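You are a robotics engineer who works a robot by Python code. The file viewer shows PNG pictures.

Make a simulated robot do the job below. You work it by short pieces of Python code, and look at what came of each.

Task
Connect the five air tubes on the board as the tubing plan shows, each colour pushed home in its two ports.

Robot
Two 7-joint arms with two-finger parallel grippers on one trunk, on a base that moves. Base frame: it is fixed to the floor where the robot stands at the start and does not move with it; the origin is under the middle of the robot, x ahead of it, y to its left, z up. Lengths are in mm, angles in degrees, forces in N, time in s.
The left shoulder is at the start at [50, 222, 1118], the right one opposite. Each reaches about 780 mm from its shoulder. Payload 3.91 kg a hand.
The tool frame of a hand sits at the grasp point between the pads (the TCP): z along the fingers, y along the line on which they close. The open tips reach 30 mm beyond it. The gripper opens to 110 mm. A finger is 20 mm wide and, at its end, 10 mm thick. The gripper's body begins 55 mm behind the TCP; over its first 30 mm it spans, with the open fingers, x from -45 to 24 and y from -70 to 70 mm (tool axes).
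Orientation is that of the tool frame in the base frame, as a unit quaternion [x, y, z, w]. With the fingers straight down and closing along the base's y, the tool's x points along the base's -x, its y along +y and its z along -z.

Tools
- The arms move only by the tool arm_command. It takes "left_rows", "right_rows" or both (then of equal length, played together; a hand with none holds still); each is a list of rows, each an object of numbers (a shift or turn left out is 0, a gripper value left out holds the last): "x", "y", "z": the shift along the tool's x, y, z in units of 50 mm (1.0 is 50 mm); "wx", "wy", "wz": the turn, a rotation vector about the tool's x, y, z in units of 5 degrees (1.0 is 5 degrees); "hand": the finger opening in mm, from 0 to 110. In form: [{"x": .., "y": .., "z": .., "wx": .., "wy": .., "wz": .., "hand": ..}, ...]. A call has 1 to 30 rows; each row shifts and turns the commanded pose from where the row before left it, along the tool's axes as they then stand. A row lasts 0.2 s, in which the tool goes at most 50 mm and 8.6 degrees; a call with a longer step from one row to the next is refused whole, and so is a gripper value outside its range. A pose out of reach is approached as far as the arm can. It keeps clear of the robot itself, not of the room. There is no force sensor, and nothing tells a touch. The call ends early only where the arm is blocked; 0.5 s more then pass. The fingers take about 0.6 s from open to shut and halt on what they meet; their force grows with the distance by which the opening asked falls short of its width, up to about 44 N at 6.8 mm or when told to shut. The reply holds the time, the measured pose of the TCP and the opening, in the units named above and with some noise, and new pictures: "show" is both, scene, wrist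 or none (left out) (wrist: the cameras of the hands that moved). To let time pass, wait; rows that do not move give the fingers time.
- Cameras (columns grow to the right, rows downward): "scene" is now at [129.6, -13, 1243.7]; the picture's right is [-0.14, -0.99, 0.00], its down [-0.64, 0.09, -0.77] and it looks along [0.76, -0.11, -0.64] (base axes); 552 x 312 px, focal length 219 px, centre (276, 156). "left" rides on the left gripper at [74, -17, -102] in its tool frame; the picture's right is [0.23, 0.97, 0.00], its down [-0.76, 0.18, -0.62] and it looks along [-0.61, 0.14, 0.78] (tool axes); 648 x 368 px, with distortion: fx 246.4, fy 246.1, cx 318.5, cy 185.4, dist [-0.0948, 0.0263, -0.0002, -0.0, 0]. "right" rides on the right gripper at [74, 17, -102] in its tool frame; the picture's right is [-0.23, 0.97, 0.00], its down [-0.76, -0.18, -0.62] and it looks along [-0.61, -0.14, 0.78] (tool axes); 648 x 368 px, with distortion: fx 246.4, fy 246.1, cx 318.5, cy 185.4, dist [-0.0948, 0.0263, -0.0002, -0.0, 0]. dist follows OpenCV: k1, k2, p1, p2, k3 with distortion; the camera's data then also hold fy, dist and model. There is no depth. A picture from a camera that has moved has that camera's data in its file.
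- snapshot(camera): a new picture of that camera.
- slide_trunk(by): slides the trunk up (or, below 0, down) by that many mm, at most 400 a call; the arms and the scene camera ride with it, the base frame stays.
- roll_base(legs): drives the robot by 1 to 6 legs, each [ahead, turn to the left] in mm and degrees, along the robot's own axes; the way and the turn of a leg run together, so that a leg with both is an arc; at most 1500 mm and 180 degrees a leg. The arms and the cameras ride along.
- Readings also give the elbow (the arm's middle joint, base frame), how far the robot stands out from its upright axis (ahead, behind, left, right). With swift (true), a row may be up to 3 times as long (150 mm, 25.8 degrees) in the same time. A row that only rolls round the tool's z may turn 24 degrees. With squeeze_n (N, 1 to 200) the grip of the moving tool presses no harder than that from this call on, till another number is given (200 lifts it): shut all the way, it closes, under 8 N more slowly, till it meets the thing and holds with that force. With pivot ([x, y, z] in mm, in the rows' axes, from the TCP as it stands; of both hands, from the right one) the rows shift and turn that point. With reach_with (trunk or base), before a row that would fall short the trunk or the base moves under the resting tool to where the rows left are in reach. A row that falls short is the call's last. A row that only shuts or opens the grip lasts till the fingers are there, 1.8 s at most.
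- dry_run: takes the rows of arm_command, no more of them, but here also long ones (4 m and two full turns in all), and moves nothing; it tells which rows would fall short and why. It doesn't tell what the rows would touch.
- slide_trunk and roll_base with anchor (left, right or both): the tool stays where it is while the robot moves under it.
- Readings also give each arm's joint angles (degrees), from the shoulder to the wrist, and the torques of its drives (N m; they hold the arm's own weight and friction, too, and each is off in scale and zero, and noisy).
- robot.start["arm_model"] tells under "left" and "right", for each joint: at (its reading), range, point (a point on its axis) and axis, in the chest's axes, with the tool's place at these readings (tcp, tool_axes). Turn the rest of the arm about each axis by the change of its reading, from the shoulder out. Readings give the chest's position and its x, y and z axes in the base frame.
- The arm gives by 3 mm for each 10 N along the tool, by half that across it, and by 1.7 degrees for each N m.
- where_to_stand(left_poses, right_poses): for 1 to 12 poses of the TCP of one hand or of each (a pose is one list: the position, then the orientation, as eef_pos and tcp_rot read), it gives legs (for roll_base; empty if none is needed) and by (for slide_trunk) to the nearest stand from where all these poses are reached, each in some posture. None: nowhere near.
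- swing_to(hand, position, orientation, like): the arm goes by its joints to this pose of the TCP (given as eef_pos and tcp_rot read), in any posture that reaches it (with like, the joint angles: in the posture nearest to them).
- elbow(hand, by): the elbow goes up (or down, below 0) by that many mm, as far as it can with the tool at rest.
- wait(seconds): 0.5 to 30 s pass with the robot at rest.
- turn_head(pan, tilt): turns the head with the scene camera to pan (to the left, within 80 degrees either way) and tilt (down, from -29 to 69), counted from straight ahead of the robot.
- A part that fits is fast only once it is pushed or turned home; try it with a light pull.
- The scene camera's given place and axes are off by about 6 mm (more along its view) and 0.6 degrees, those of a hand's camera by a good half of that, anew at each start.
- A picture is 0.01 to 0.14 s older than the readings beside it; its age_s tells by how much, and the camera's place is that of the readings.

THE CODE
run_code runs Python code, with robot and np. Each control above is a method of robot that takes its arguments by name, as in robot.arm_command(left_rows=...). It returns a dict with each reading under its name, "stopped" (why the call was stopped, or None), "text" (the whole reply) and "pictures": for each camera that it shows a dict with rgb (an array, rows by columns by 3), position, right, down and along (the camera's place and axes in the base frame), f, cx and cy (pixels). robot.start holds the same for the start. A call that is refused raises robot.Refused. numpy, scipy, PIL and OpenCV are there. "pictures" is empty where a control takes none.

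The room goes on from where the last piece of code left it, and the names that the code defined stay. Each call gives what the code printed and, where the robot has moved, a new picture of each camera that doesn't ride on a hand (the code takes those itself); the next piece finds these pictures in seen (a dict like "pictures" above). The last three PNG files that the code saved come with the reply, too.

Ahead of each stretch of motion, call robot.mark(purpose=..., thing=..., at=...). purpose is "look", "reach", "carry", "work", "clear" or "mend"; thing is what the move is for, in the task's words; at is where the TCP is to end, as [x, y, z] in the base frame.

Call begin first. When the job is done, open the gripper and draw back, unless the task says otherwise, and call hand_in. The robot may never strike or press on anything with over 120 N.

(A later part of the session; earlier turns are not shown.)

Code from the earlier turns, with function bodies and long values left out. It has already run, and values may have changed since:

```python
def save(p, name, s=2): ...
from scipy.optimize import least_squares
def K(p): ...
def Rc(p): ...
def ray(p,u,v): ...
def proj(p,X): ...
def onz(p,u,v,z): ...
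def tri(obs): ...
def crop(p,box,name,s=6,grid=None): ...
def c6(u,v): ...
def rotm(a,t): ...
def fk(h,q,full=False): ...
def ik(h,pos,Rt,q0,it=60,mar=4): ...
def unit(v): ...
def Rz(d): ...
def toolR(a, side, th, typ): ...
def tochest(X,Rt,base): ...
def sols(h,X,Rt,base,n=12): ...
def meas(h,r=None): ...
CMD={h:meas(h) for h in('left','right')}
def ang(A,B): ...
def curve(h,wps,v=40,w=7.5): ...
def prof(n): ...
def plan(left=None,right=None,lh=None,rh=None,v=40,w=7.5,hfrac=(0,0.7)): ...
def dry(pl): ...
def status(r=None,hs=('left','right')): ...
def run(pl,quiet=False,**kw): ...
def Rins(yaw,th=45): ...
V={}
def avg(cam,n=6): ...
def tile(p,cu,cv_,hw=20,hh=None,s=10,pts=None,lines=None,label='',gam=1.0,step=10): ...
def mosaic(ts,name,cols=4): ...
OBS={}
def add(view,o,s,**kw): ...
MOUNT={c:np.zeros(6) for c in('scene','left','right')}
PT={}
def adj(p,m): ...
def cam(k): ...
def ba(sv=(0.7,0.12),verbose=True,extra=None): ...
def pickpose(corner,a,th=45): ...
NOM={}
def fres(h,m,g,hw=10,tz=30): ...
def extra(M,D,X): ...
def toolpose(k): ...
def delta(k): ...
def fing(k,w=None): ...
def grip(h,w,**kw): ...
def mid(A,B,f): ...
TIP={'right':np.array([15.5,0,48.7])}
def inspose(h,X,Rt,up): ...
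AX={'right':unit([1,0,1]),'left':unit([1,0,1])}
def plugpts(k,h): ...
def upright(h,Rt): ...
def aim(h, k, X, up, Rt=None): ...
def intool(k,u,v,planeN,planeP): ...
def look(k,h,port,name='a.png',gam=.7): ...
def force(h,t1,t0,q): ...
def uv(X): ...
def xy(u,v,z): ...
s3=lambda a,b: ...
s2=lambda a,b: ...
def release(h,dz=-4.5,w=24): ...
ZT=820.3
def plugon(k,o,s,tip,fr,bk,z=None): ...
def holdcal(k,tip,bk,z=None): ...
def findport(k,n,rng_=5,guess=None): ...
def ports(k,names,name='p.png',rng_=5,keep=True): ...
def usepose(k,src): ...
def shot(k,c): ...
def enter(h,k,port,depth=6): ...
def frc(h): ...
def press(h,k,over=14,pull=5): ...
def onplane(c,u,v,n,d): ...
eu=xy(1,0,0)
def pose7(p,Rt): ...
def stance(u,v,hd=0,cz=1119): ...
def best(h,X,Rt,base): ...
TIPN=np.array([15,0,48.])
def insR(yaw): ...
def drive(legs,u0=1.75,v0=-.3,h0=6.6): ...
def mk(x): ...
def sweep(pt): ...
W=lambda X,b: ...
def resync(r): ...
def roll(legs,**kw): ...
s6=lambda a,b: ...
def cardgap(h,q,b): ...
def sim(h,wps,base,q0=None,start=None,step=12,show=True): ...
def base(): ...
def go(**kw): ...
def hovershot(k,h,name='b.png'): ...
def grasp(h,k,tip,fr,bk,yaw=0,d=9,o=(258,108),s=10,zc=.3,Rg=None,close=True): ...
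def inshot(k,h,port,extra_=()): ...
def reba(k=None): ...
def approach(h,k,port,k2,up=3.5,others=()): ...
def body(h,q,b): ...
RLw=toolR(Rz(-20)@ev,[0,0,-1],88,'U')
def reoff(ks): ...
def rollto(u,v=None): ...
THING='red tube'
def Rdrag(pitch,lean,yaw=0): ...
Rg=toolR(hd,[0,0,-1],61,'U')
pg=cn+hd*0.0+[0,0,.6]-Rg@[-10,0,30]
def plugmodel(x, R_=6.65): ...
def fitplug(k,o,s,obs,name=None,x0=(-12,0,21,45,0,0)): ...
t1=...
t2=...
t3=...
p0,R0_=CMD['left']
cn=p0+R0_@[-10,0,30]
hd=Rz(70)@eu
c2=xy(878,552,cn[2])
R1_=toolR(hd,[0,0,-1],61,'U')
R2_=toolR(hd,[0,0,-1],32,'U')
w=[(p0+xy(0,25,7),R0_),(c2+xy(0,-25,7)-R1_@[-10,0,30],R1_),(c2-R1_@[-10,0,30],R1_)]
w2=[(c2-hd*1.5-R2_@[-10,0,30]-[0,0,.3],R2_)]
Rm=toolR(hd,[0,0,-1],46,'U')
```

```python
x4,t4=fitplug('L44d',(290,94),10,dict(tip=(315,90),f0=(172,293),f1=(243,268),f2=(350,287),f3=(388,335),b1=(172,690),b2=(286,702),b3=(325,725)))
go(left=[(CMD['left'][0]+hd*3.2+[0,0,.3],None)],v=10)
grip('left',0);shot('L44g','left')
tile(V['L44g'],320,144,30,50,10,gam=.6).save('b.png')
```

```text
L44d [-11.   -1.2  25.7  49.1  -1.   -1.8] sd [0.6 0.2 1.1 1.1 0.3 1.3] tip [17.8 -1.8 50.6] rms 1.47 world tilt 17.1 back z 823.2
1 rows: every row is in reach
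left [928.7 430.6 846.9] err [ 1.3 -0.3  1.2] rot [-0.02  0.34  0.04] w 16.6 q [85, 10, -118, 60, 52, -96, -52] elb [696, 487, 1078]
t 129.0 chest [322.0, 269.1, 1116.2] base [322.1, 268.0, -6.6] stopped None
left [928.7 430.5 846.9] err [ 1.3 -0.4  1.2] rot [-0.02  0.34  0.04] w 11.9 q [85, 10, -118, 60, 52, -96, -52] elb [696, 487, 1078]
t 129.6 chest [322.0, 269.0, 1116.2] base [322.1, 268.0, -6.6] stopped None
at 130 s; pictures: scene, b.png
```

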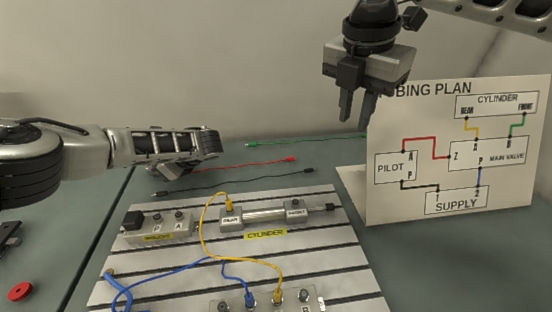

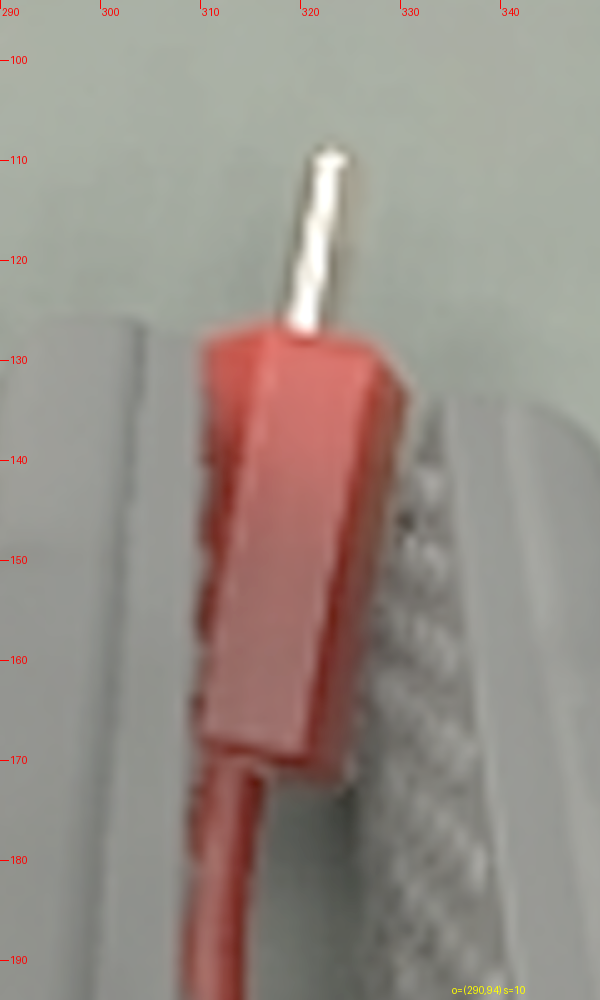

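```python
def fitplug(k,o,s,obs,x0=(-12,0,21,45,0,0),table=True,extra_=None):
    h=V[k]['cam'];c=adj(NOM[h],MOUNT[h]);ns=list(obs);px=np.array([obs[n] for n in ns])/s+o;p,Rt=toolpose(k)
    def res(x):
        d,a=plugmodel(x);r=np.r_[((proj(c,[d[n] for n in ns])-px)/.4).ravel(),(x[1]+a[1]*9)/.3,x[4]/1.5]
        if table: r=np.r_[r,((p+Rt@d['bc'])[2]-825.9)/.7]
        return r
    r=least_squares(res,x0);d,a=plugmodel(r.x);sd=np.sqrt(np.diag(np.linalg.inv(r.jac.T@r.jac)))
    print(k,r.x.round(1),'sd',sd.round(1),'tip',d['tip'].round(1),'rms',np.sqrt((r.fun**2).mean()).round(2),'world tilt',np.degrees(np.arcsin((Rt@a)[2])).round(1),'back z',(p+Rt@d['bc'])[2].round(1))
    ls=[proj(c,[d[f'{e}{i%6}'] for i in range(7)]) for e in'fb']+[proj(c,[d[f'f{i}'],d[f'b{i}']]) for i in range(4)]+[proj(c,[d['fc'],d['tip']])]
    return r.x,tile(V[k],320,142,22,44,12,gam=.6,lines=ls,label=k)
x4,t4=fitplug('L44d',(290,94),10,dict(tip=(315,90),f0=(172,293),f1=(243,268),f2=(350,287),f3=(388,335),b1=(172,690),b2=(286,702),b3=(325,725)))
x5,t5=fitplug('L44g',(290,94),10,dict(tip=(339,146),f0=(198,345),f1=(272,325),f2=(375,345),f3=(411,396),b1=(198,738),b2=(304,756),b3=(343,783)))
mosaic([t4,t5],'c.png')
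d,a=plugmodel(x5);TIP['left']=d['tip'];AX['left']=a
Ri=upright('left',insR(-58));p0,R0_=CMD['left'];ph=inspose('left',PT['pA'],Ri,24)
w=[(p0+xy(-5,-3,45),R0_),(xy(790,520,980),mid(R0_,Ri,.6)),(ph+xy(8,6,22),Ri),(ph,Ri)]
sim('left',w+[(ph-[0,0,52],Ri)],base())
```

```text
L44d [-10.   -1.3  23.8  47.6  -0.9  -2.3] sd [0.3 0.2 0.6 0.9 0.3 1.4] tip [18.1 -1.9 49.5] rms 1.45 world tilt 15.6 back z 825.1
L44g [-11.5  -0.2  20.8  45.4   0.5   1.5] sd [0.3 0.2 0.6 0.8 0.3 1.4] tip [15.7  0.1 47.5] rms 0.81 world tilt 13.4 back z 825.6
left [867. 532. 891.] [90, 13, -117, 67, 54, -101, -52] worst 0.0 elb [ 633.  576. 1107.] card 280
left [790. 520. 980.] [93, 48, -85, 99, 85, -87, -28] worst 0.0 elb [ 552.  735. 1129.] card 285
left [682. 465. 972.] [77, 75, -78, 131, 89, -46, -3] worst 0.0 elb [ 434.  809. 1098.] card 373
left [674. 459. 950.] [74, 75, -80, 133, 84, -43, 0] worst 0.0 elb [ 433.  808. 1092.] card 366
left [674. 459. 898.] [67, 73, -85, 131, 75, -36, 0] worst 0.0 elb [ 436.  806. 1078.] card 364
at 130 s; pictures: c.png
```

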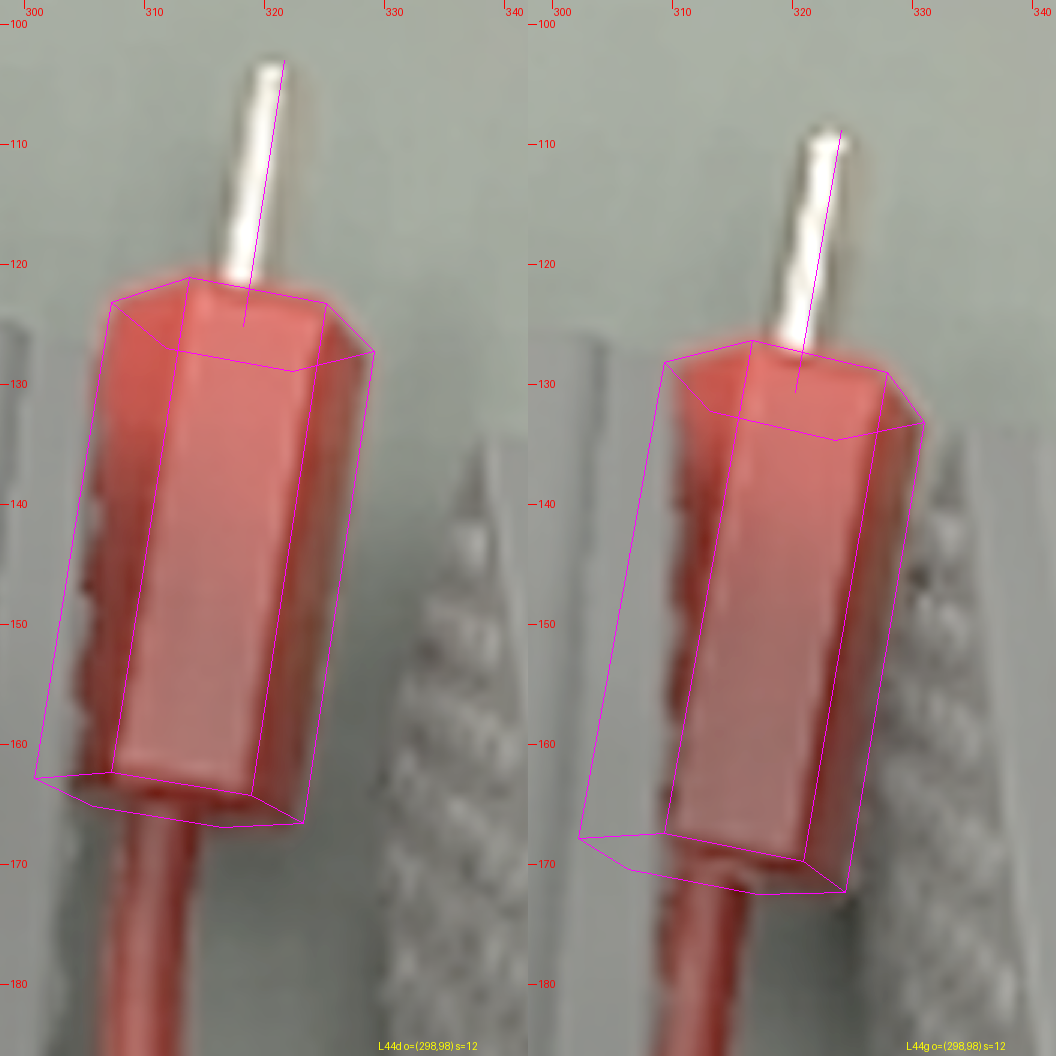

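```python
TIP['left']=np.array([15.3,.1,47.9]);AX['left']=unit([np.sin(np.radians(46)),.008,np.cos(np.radians(46))])
Ri=upright('left',insR(-58));ph=inspose('left',PT['pA'],Ri,24)
w=[(p0+xy(-5,-3,45),R0_),(xy(790,520,980),mid(R0_,Ri,.6)),(ph+xy(8,6,22),Ri),(ph,Ri)]
robot.mark(purpose='carry',thing=THING,at=ph.tolist())
go(left=w,v=36)
inshot('L45','left','pA',['pP']);shot('S45','scene');X=plugpts('L45','left')
tile(V['S45'],*proj(cam('S45'),X[0])[0],30,25,14,pts=proj(cam('S45'),np.r_[X,[PT['pA'],PT['pP']]]),gam=.8).save('c.png');save(V['L45'],'a.png')
```

```text
19 rows: every row is in reach
left [721.7 379.8 950.9] err [ 0.1 -0.1  1.1] rot [ 0.14  0.2  -0.09] w 11.9 q [72, 75, -78, 133, 84, -43, -1] elb [522, 753, 1091]
t 133.8 chest [323.2, 267.4, 1117.0] base [322.1, 268.0, -6.6] stopped None
pA [332.2  71.1] score 69.0 d [ 1.3 -1.8]
pP [387.3  46.7] score 61.0 d [ 1.5 -2.3]
at 134 s; pictures: scene, p.png, c.png, a.png
```

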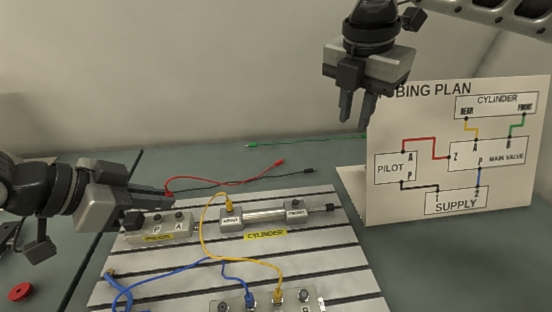

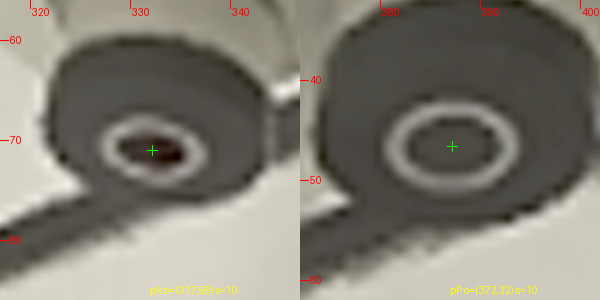

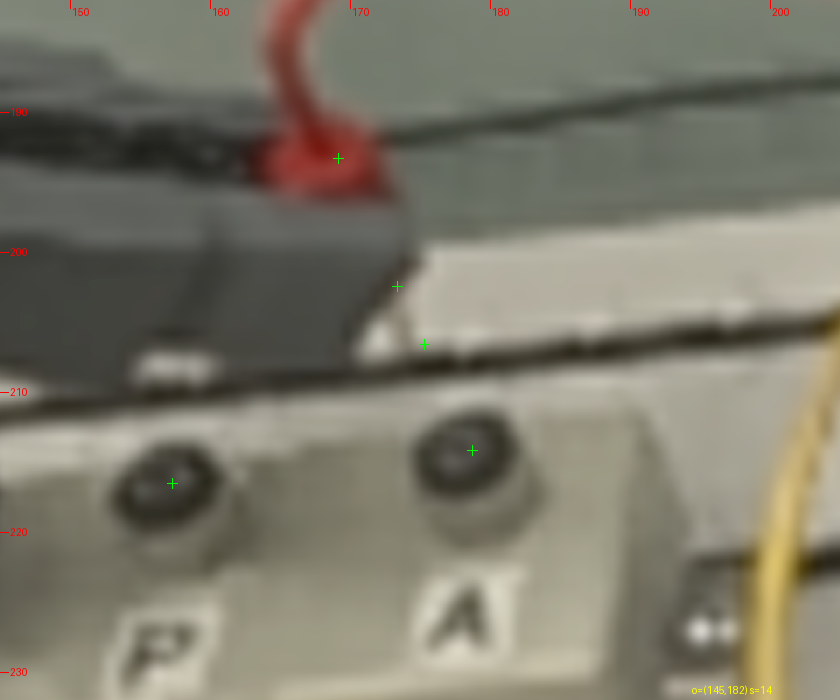

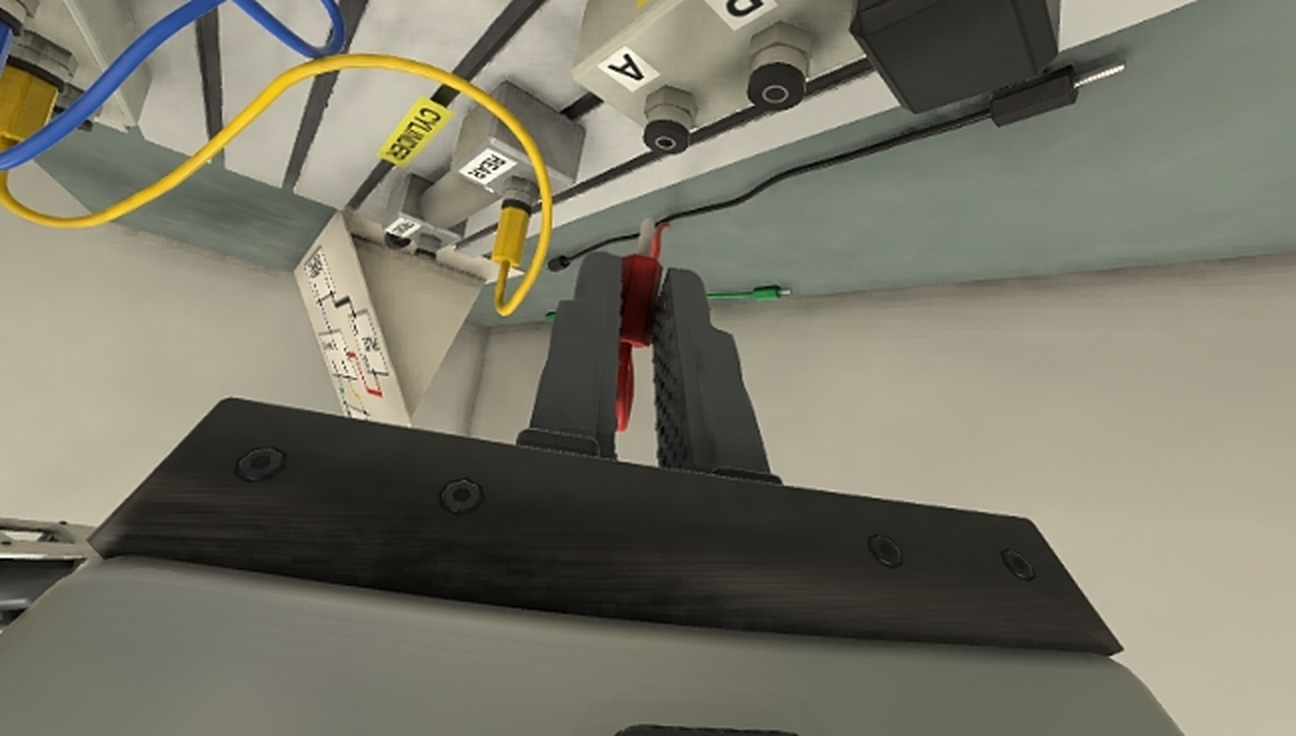

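```python
OBS[('L45','pA')]=(332.2,71.1);OBS[('L45','pP')]=(387.3,46.7);V['L45']['sv']=(1.0,.2);reba('L45')
approach('left','L45','pA','L46',others=['pP'])
shot('S46','scene');X=plugpts('L46','left')
tile(V['S46'],*proj(cam('S46'),X[0])[0],22,18,20,pts=proj(cam('S46'),np.r_[X,[PT['pA'],PT['pP']]]),gam=.8).save('c.png')
```

```text
L45 [-0.31  0.59  0.31 -0.06 -0.04 -0.  ]
3 rows: every row is in reach
left [722.4 379.1 929.4] err [ 0.4 -1.6  1.6] rot [ 0.16  0.28 -0.18] w 11.9 q [71, 75, -82, 132, 80, -39, -1] elb [526, 754, 1089]
t 134.7 chest [323.3, 267.1, 1119.0] base [322.1, 268.0, -6.6] stopped None
tip - port [-0.   0.4  3.1] torques [6.56, 3.4, 7.63, 1.81, 0.02, 0.97, 0.01]
pA [325.3 103.6] score 44.5 d [ 0.9 -0.9]
pP [380.6  85.9] score 52.0 d [ 1.3 -1.2]
L46 [-0.24  0.26  0.19 -0.02 -0.02 -0.  ]
tip-port [-0.27 -0.04  3.72]
at 135 s; pictures: scene, b.png, p.png, c.png
```

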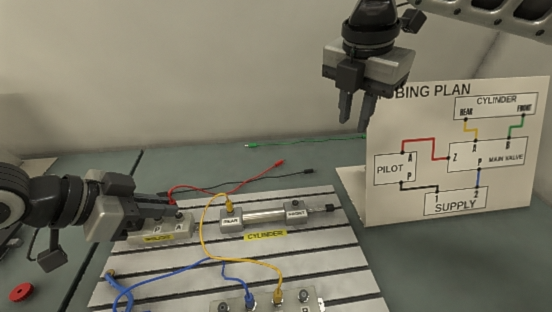

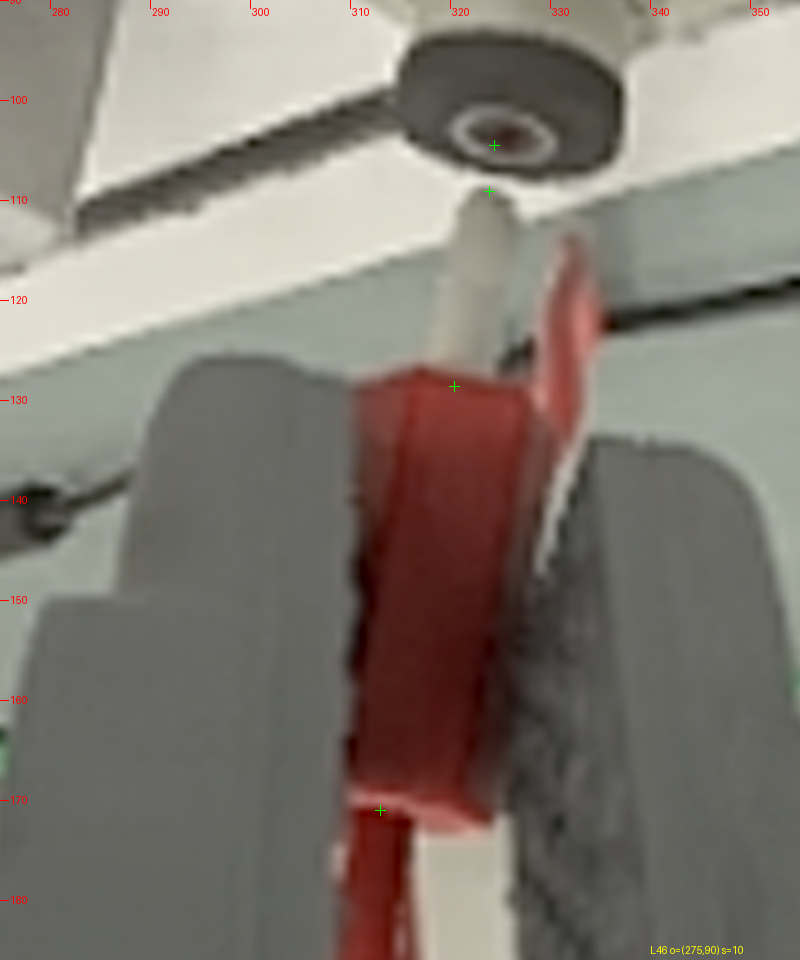

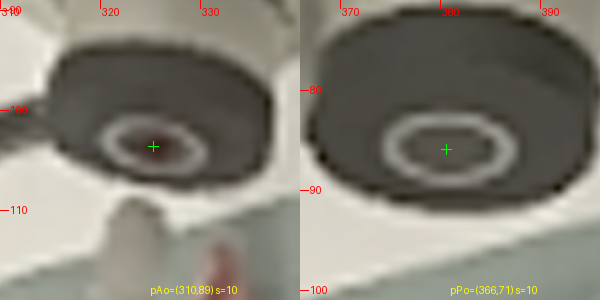

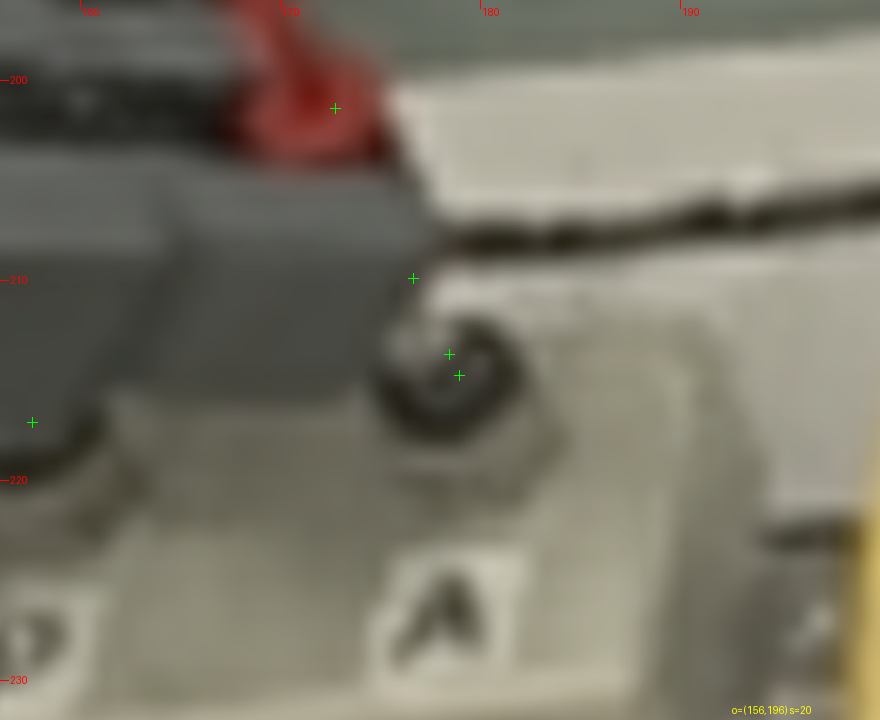

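```python
TIP['left']=TIP['left']+0.5*unit([1,0,-1]);enter('left','L46','pA');print(frc('left'));look('L47','left','pA','b.png')
```

```text
tip-port [-0.48  0.41  3.71]
left [723.3 380.1 921. ] err [ 0.8 -0.2  2.9] rot [-0.15  0.17 -0.26] w 11.9 q [70, 74, -83, 132, 79, -38, -2] elb [522, 753, 1086]
t 135.7 chest [322.9, 267.0, 1119.1] base [322.1, 268.0, -6.6] stopped None
[-1.3 -1.6  5. ]
tip - port [ 0.2  0.6 -5.4] torques [5.47, 4.3, 5.72, 0.36, -0.08, 0.15, -0.06]
at 136 s; pictures: scene, b.png
```

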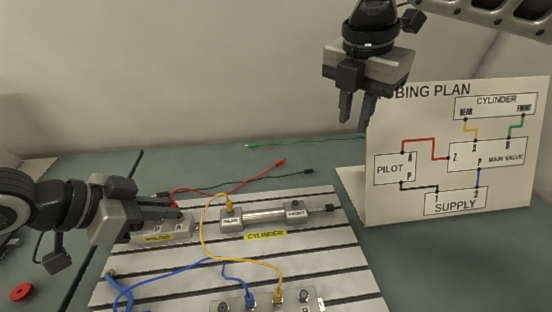

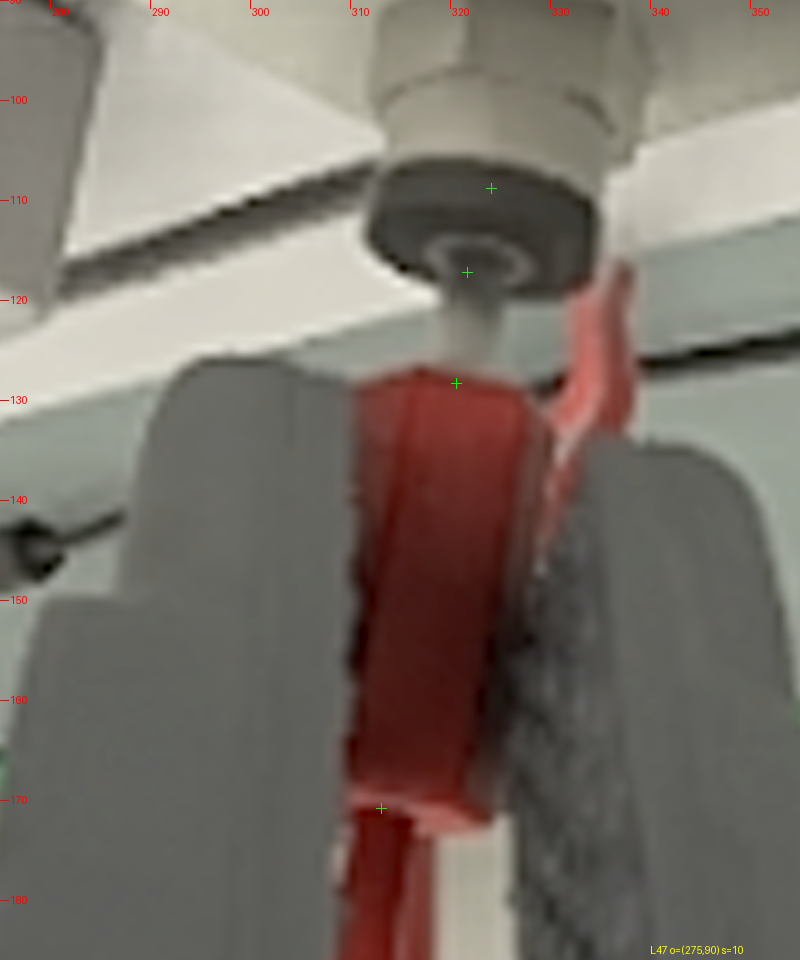

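```python
press('left','L48',over=11,pull=5)
```

```text
left [723.2 379.5 911.6] err [ 0.7 -0.8 12.5] rot [-0.88 -0.7  -0.22] w 11.8 q [68, 74, -84, 131, 77, -35, -2] elb [522, 750, 1086]
t 136.8 chest [322.1, 268.2, 1120.2] base [322.1, 268.1, -6.6] stopped None
press force [-4.2  3.  27.4]
left [722.5 378.2 912.6] err [-0.  -2.1 -2.5] rot [ 0.21  0.55 -0.21] w 12.0 q [68, 74, -83, 131, 78, -38, -1] elb [525, 751, 1084]
t 137.8 chest [323.6, 268.2, 1119.5] base [322.2, 268.0, -6.6] stopped None
pull force [ 1.  -3.4 -8.3]
at 138 s; pictures: scene, a.png
```

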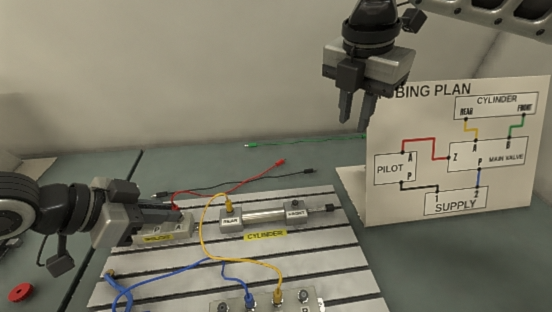

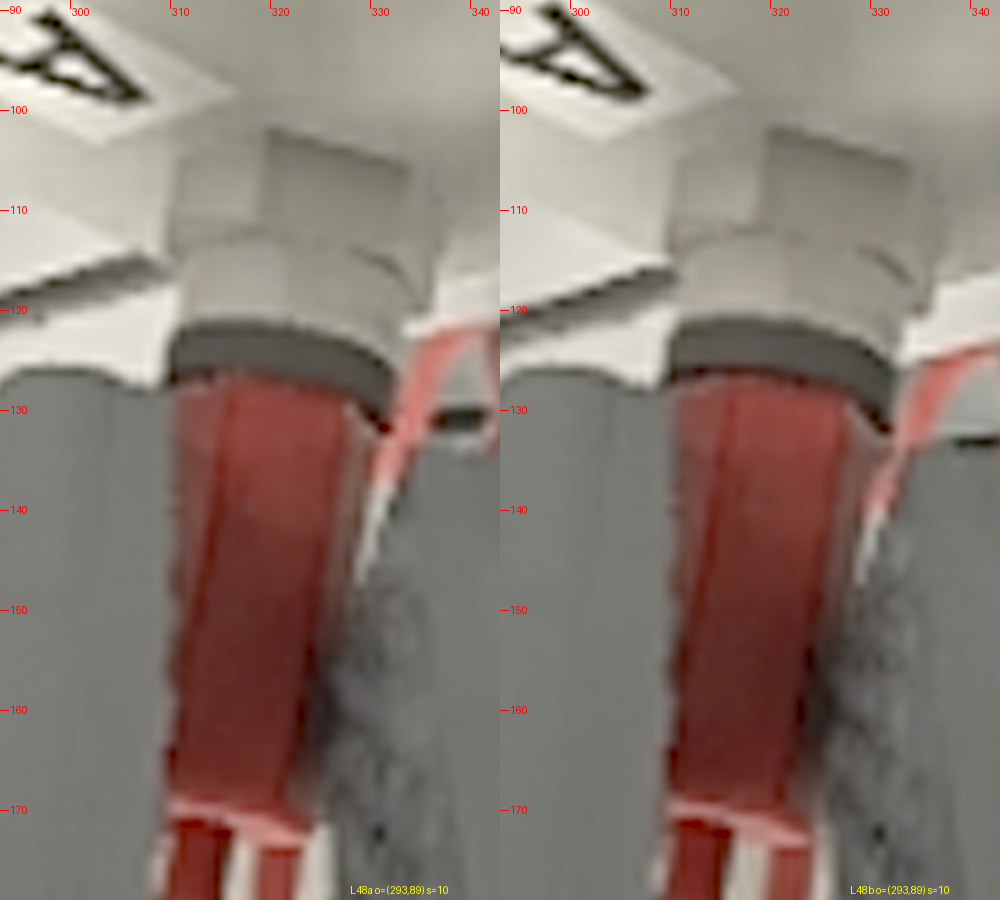

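```python
p0,R0_=CMD['left'];p0=p0-[0,0,4.5]
wL=[(p0-R0_[:,2]*35+[0,0,12],R0_),(xy(715,600,1030),mid(R0_,RLw,.5)),(xy(745,640,1060),RLw)]
sim('left',wL,base())
robot.mark(purpose='clear',thing=THING,at=wL[-1][0].tolist())
release('left',w=24);go(left=wL,v=40)
shot('S49','scene');shot('R49','right');save(V['S49'],'a.png',3);save(V['R49'],'b.png')
```

```text
left [661. 482. 947.] [72, 82, -80, 135, 88, -40, -7] worst 0.1 elb [ 402.  817. 1103.] card 368
left [ 715.  600. 1030.] [88, 72, -71, 105, 108, -88, -50] worst 0.0 elb [ 449.  804. 1122.] card 400
left [ 745.  640. 1060.] [98, 59, -76, 92, 93, -111, -76] worst 0.0 elb [ 510.  770. 1147.] card 515
12 rows: every row is in reach
left [ 815.2  549.  1060.6] err [ 1.6 -1.1  0.6] rot [ 0.03  0.13 -0.15] w 23.8 q [101, 58, -80, 91, 95, -110, -77] elb [591, 706, 1154]
t 141.5 chest [322.9, 267.3, 1118.8] base [322.1, 268.0, -6.6] stopped None
at 142 s; pictures: scene, a.png, b.png
```

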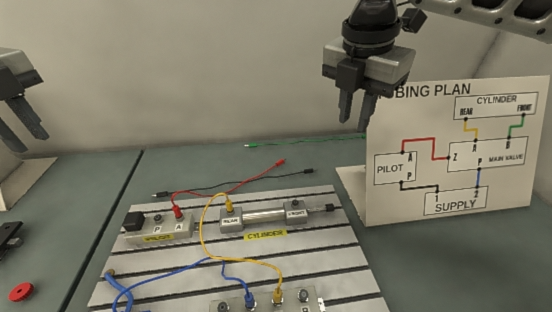

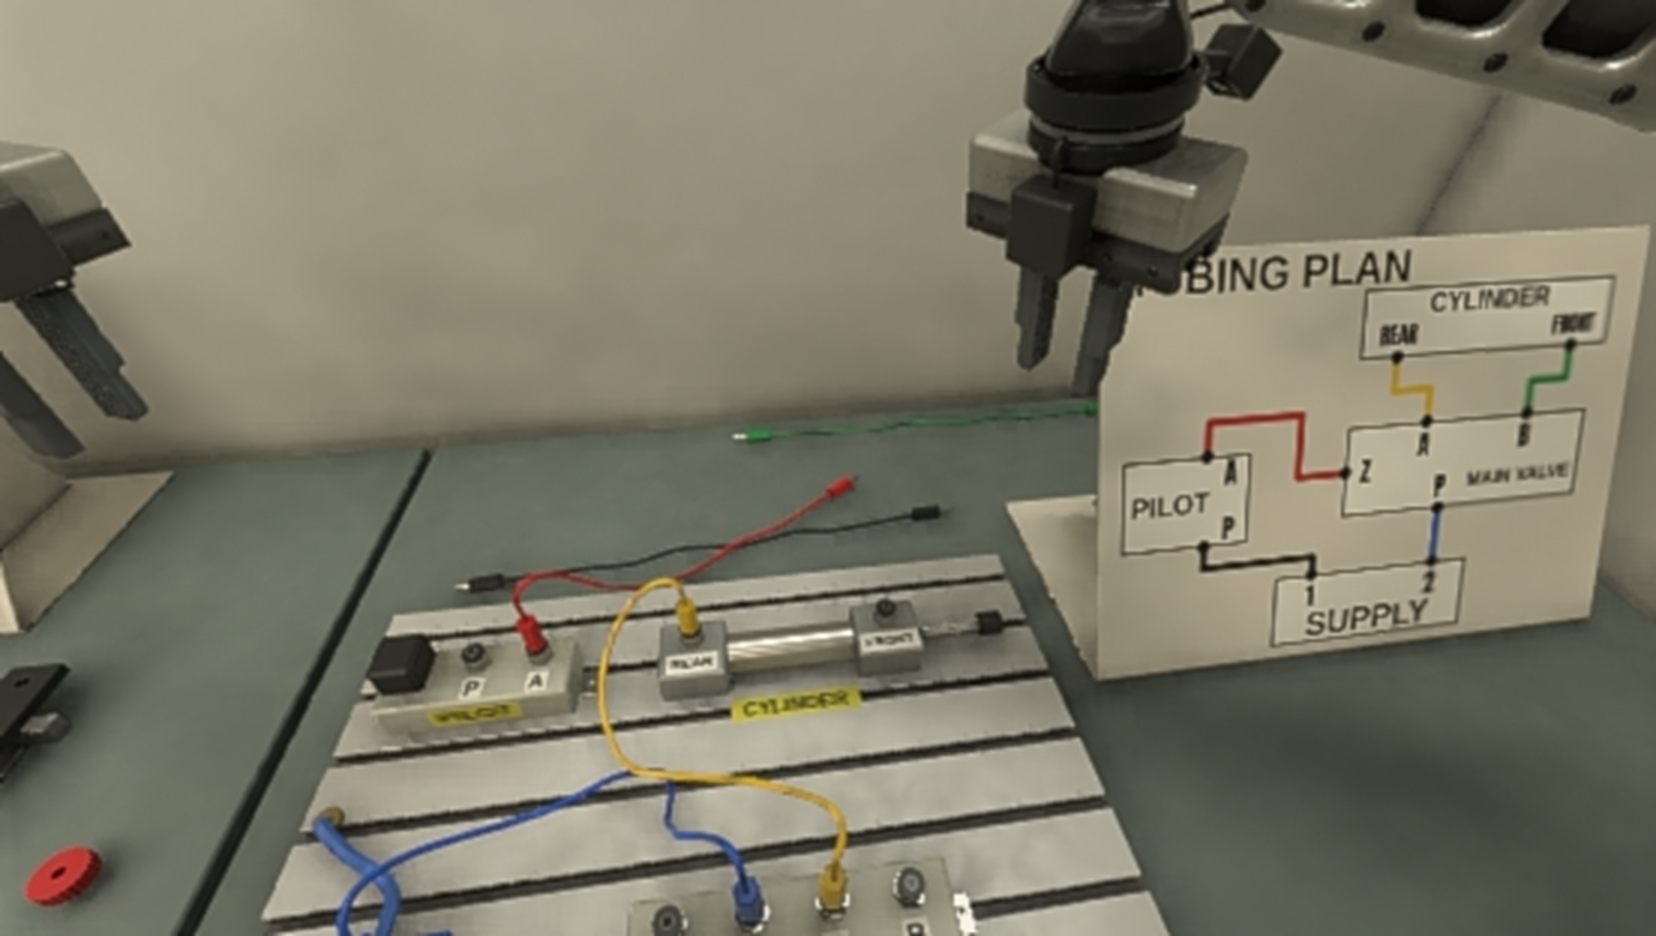

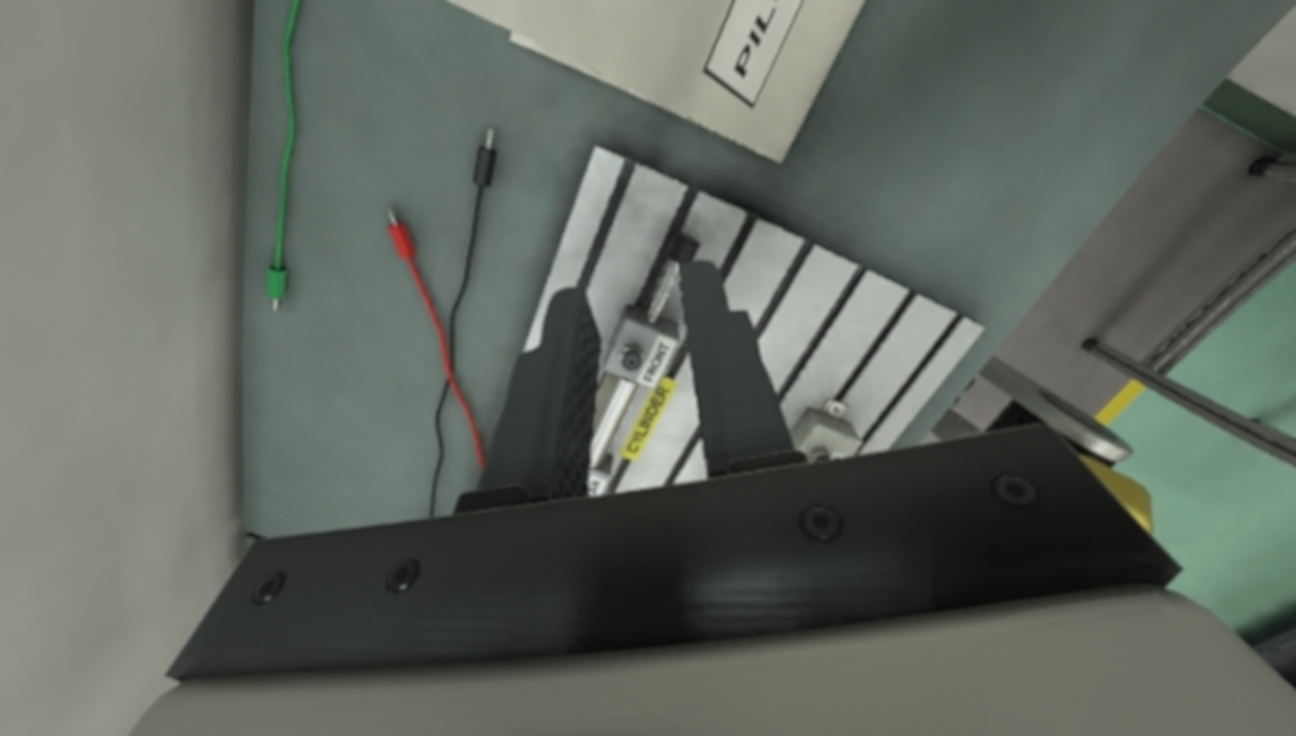

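```python
c=cam('R49');t,b=onz(c,*s2(390,210),826),onz(c,*s2(409,256),826);a=unit(t-b);print(uv(b).round(),np.linalg.norm(t-b),np.degrees(np.arctan2(*uv(a)[1::-1])))
S=cam('S49');print(uv(onz(S,*s3(828,494),826)).round(),uv(onz(S,*s3(857,477),826)).round())
pg,Rg=pickpose([*(b+a*8)[:2],ZT+.3],a);w=[(xy(820,195,970),mid(CMD['right'][1],Rg,.75)),(pg+[0,0,28],Rg)]
q,_=sim('right',w+[(pg,Rg)],base())
Ri=insR(15);q,_=sim('right',[(pg+[0,0,45],Rg),(xy(830,290,1000),mid(Rg,Ri,.5)),(xy(765,375,1035),Ri)],base(),q,(pg,Rg))
sim('right',[(PT['Z']+[0,0,26]-Ri@TIPN,Ri),(PT['Z']-[0,0,28]-Ri@TIPN,Ri)],stance(75,304),q,(xy(765-217,375,1035),Ri))
robot.mark(purpose='reach',thing=THING,at=pg.tolist())
go(right=w,rh=28,v=38);hovershot('R50','right')
```

```text
[867. 217. 826.] 35.18116183020337 -55.57467556627867
[867. 221. 826.] [888. 189. 826.]
right [820. 195. 970.] [103, 13, -106, 83, 74, -99, -56] worst 0.0 elb [ 629.   34. 1177.] card 51
right [864. 222. 877.] [91, -2, -115, 61, 64, -91, -57] worst 0.2 elb [ 637.  109. 1113.] card 96
right [864. 222. 849.] [87, -3, -117, 58, 62, -89, -56] worst 0.0 elb [ 635.  115. 1096.] card 98
right [864. 222. 894.] [92, -1, -114, 62, 65, -93, -58] worst 0.0 elb [ 637.  106. 1123.] card 98
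right [ 830.  290. 1000.] [98, 9, -91, 77, 73, -92, -2] worst 0.0 elb [ 635.   56. 1160.] card 106
right [ 765.  375. 1035.] [92, 9, -83, 103, 50, -87, 77] worst 0.0 elb [ 637.   54. 1133.] card 104
right [493. 342. 952.] [84, 15, -91, 119, 38, -90, 89] worst 0.1 elb [ 416.   24. 1088.] card 274
right [493. 342. 898.] [79, 15, -98, 117, 30, -86, 92] worst 0.0 elb [ 412.   24. 1059.] card 264
9 rows: every row is in reach
right [883.2 122.4 875.8] err [-0.5  1.3 -1.1] rot [0.11 0.24 0.27] w 27.8 q [90, -2, -115, 61, 64, -91, -57] elb [645, 33, 1114]
t 143.8 chest [323.4, 268.2, 1119.7] base [322.1, 268.0, -6.6] stopped None
at 144 s; pictures: scene, b.png
```

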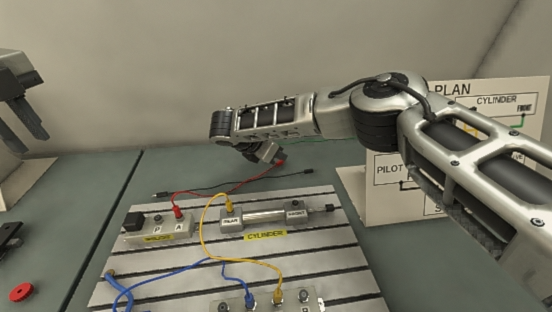

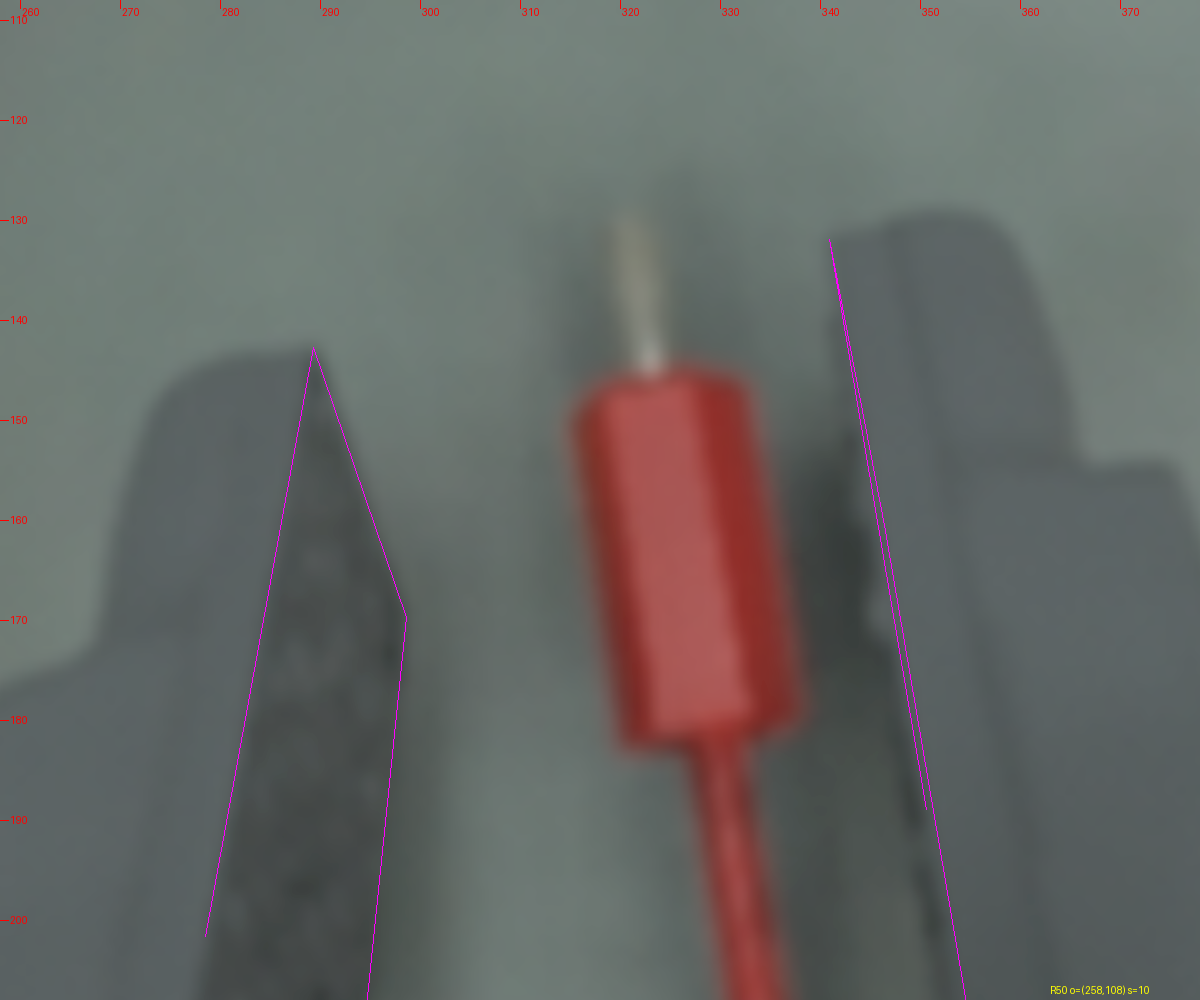

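```python
grasp('right','R50',(630,210),(659,396),(714,736),d=8.5)
```

```text
tip [903.8  80.9 825.9] back [886.2 115.2 825.9] sleeve 24.6 stem 13.9 dir -62.7
delta [-0.1  0.2 -0.4]
4 rows: every row is in reach
right [883.5 120.8 848.7] err [-0.2  0.7 -0.4] rot [0.13 0.13 0.33] w 27.8 q [87, -3, -116, 58, 62, -90, -56] elb [648, 41, 1097]
t 144.8 chest [323.3, 268.2, 1119.7] base [322.1, 268.0, -6.6] stopped None
right [883.5 120.8 848.8] err [-0.2  0.7 -0.3] rot [0.13 0.13 0.33] w 11.7 q [87, -3, -116, 58, 62, -90, -56] elb [648, 41, 1097]
t 145.4 chest [323.3, 268.1, 1119.7] base [322.1, 268.0, -6.6] stopped None
at 145 s; pictures: scene, b.png
```

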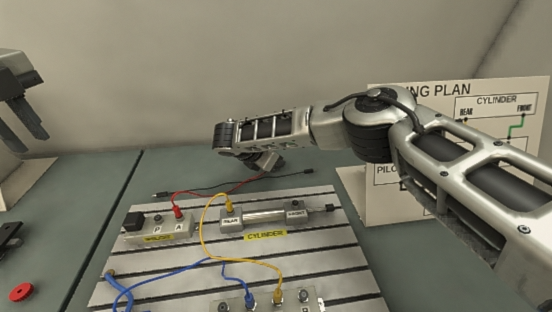

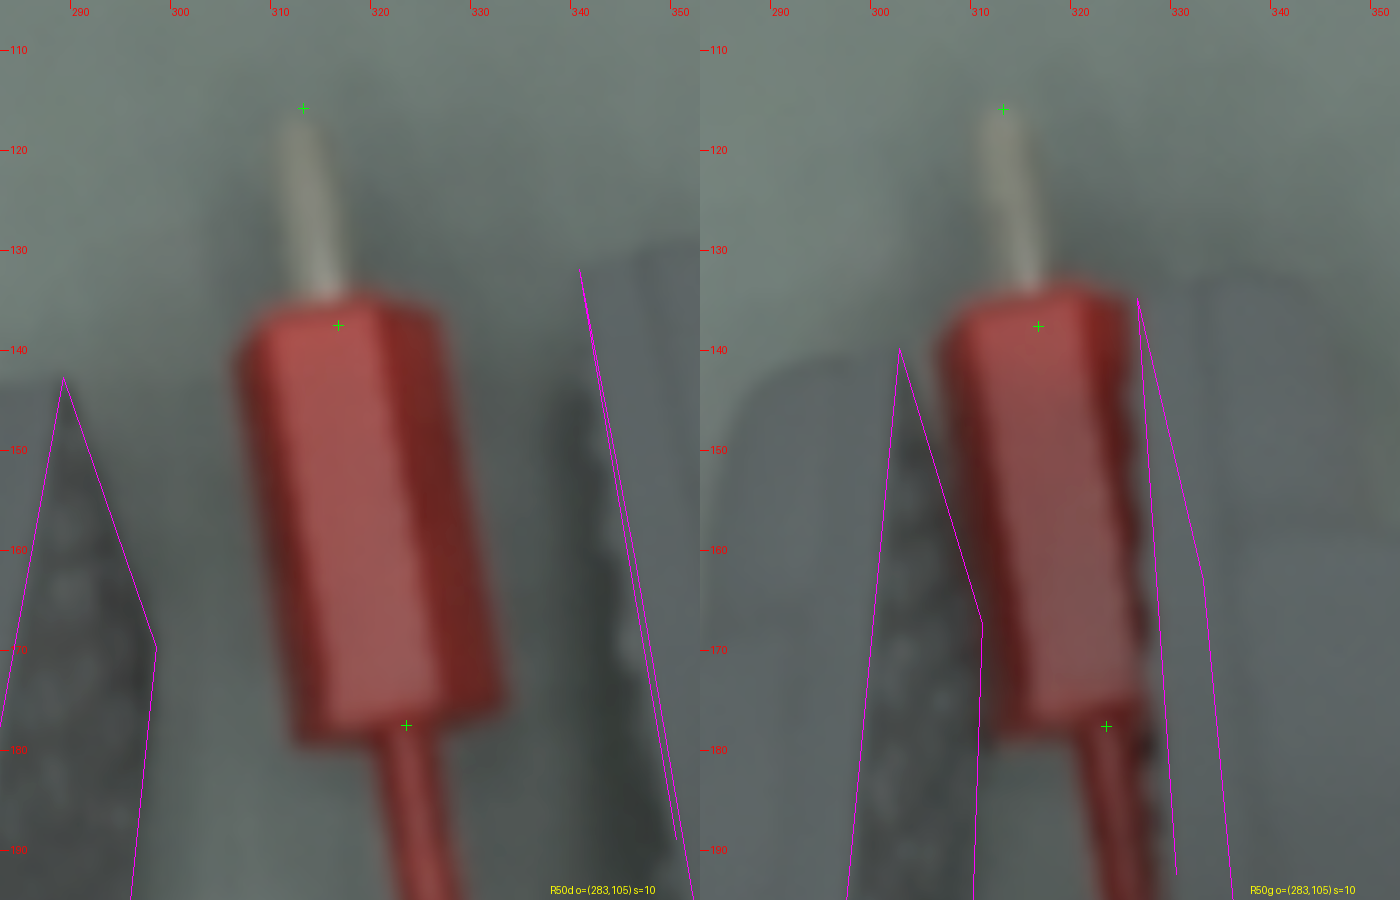

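```python
holdcal('R50g',(312.8,115.6),(323,177.2))
Ri=upright('right',insR(12));p0,R0_=CMD['right'];ph=inspose('right',PT['Z'],Ri,26)
robot.mark(purpose='carry',thing=THING,at=ph.tolist())
go(right=[(p0+xy(-4,6,45),R0_),(xy(830,295,1000),mid(R0_,Ri,.5)),(xy(760,380,1035),Ri)],v=38)
shot('S51','scene');save(V['S51'],'c.png',2)
ks=rollto(76)
shot('S52','scene');save(V['S52'],'a.png',2);save(V[ks[1]],'b.png')
```

```text
TIP [15.27 -0.07 48.07] back [-12.02  -0.2   20.84] len 38.5 [0.708 0.003 0.706]
21 rows: every row is in reach
right [ 796.   289.5 1035.4] err [-2.6 -0.6  0.4] rot [0.24 0.23 0.46] w 11.7 q [93, 7, -83, 103, 50, -90, 81] elb [641, -9, 1133]
t 150.0 chest [323.4, 267.2, 1117.8] base [322.1, 268.0, -6.6] stopped None
left [ 600.   573.4 1061.1] err [ 0.5 -3.1  1.1] rot [ 0.03  0.13 -0.06] w 23.8 q [101, 58, -80, 91, 95, -110, -76] elb [383, 728, 1154]
right [ 581.7  313.6 1035.8] err [-2.8 -2.9  0.8] rot [-0.11  0.    0.43] w 11.7 q [93, 7, -83, 103, 50, -90, 81] elb [426, 16, 1133]
t 151.9 chest [109.3, 293.6, 1117.6] base [107.8, 293.4, -6.6] stopped None
base uv [ 74.8 304.2   0. ] heading rel 0.0
offset [-1.3 -1.8  0. ] yaw 0.21
at 152 s; pictures: scene, c.png, a.png, b.png
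```

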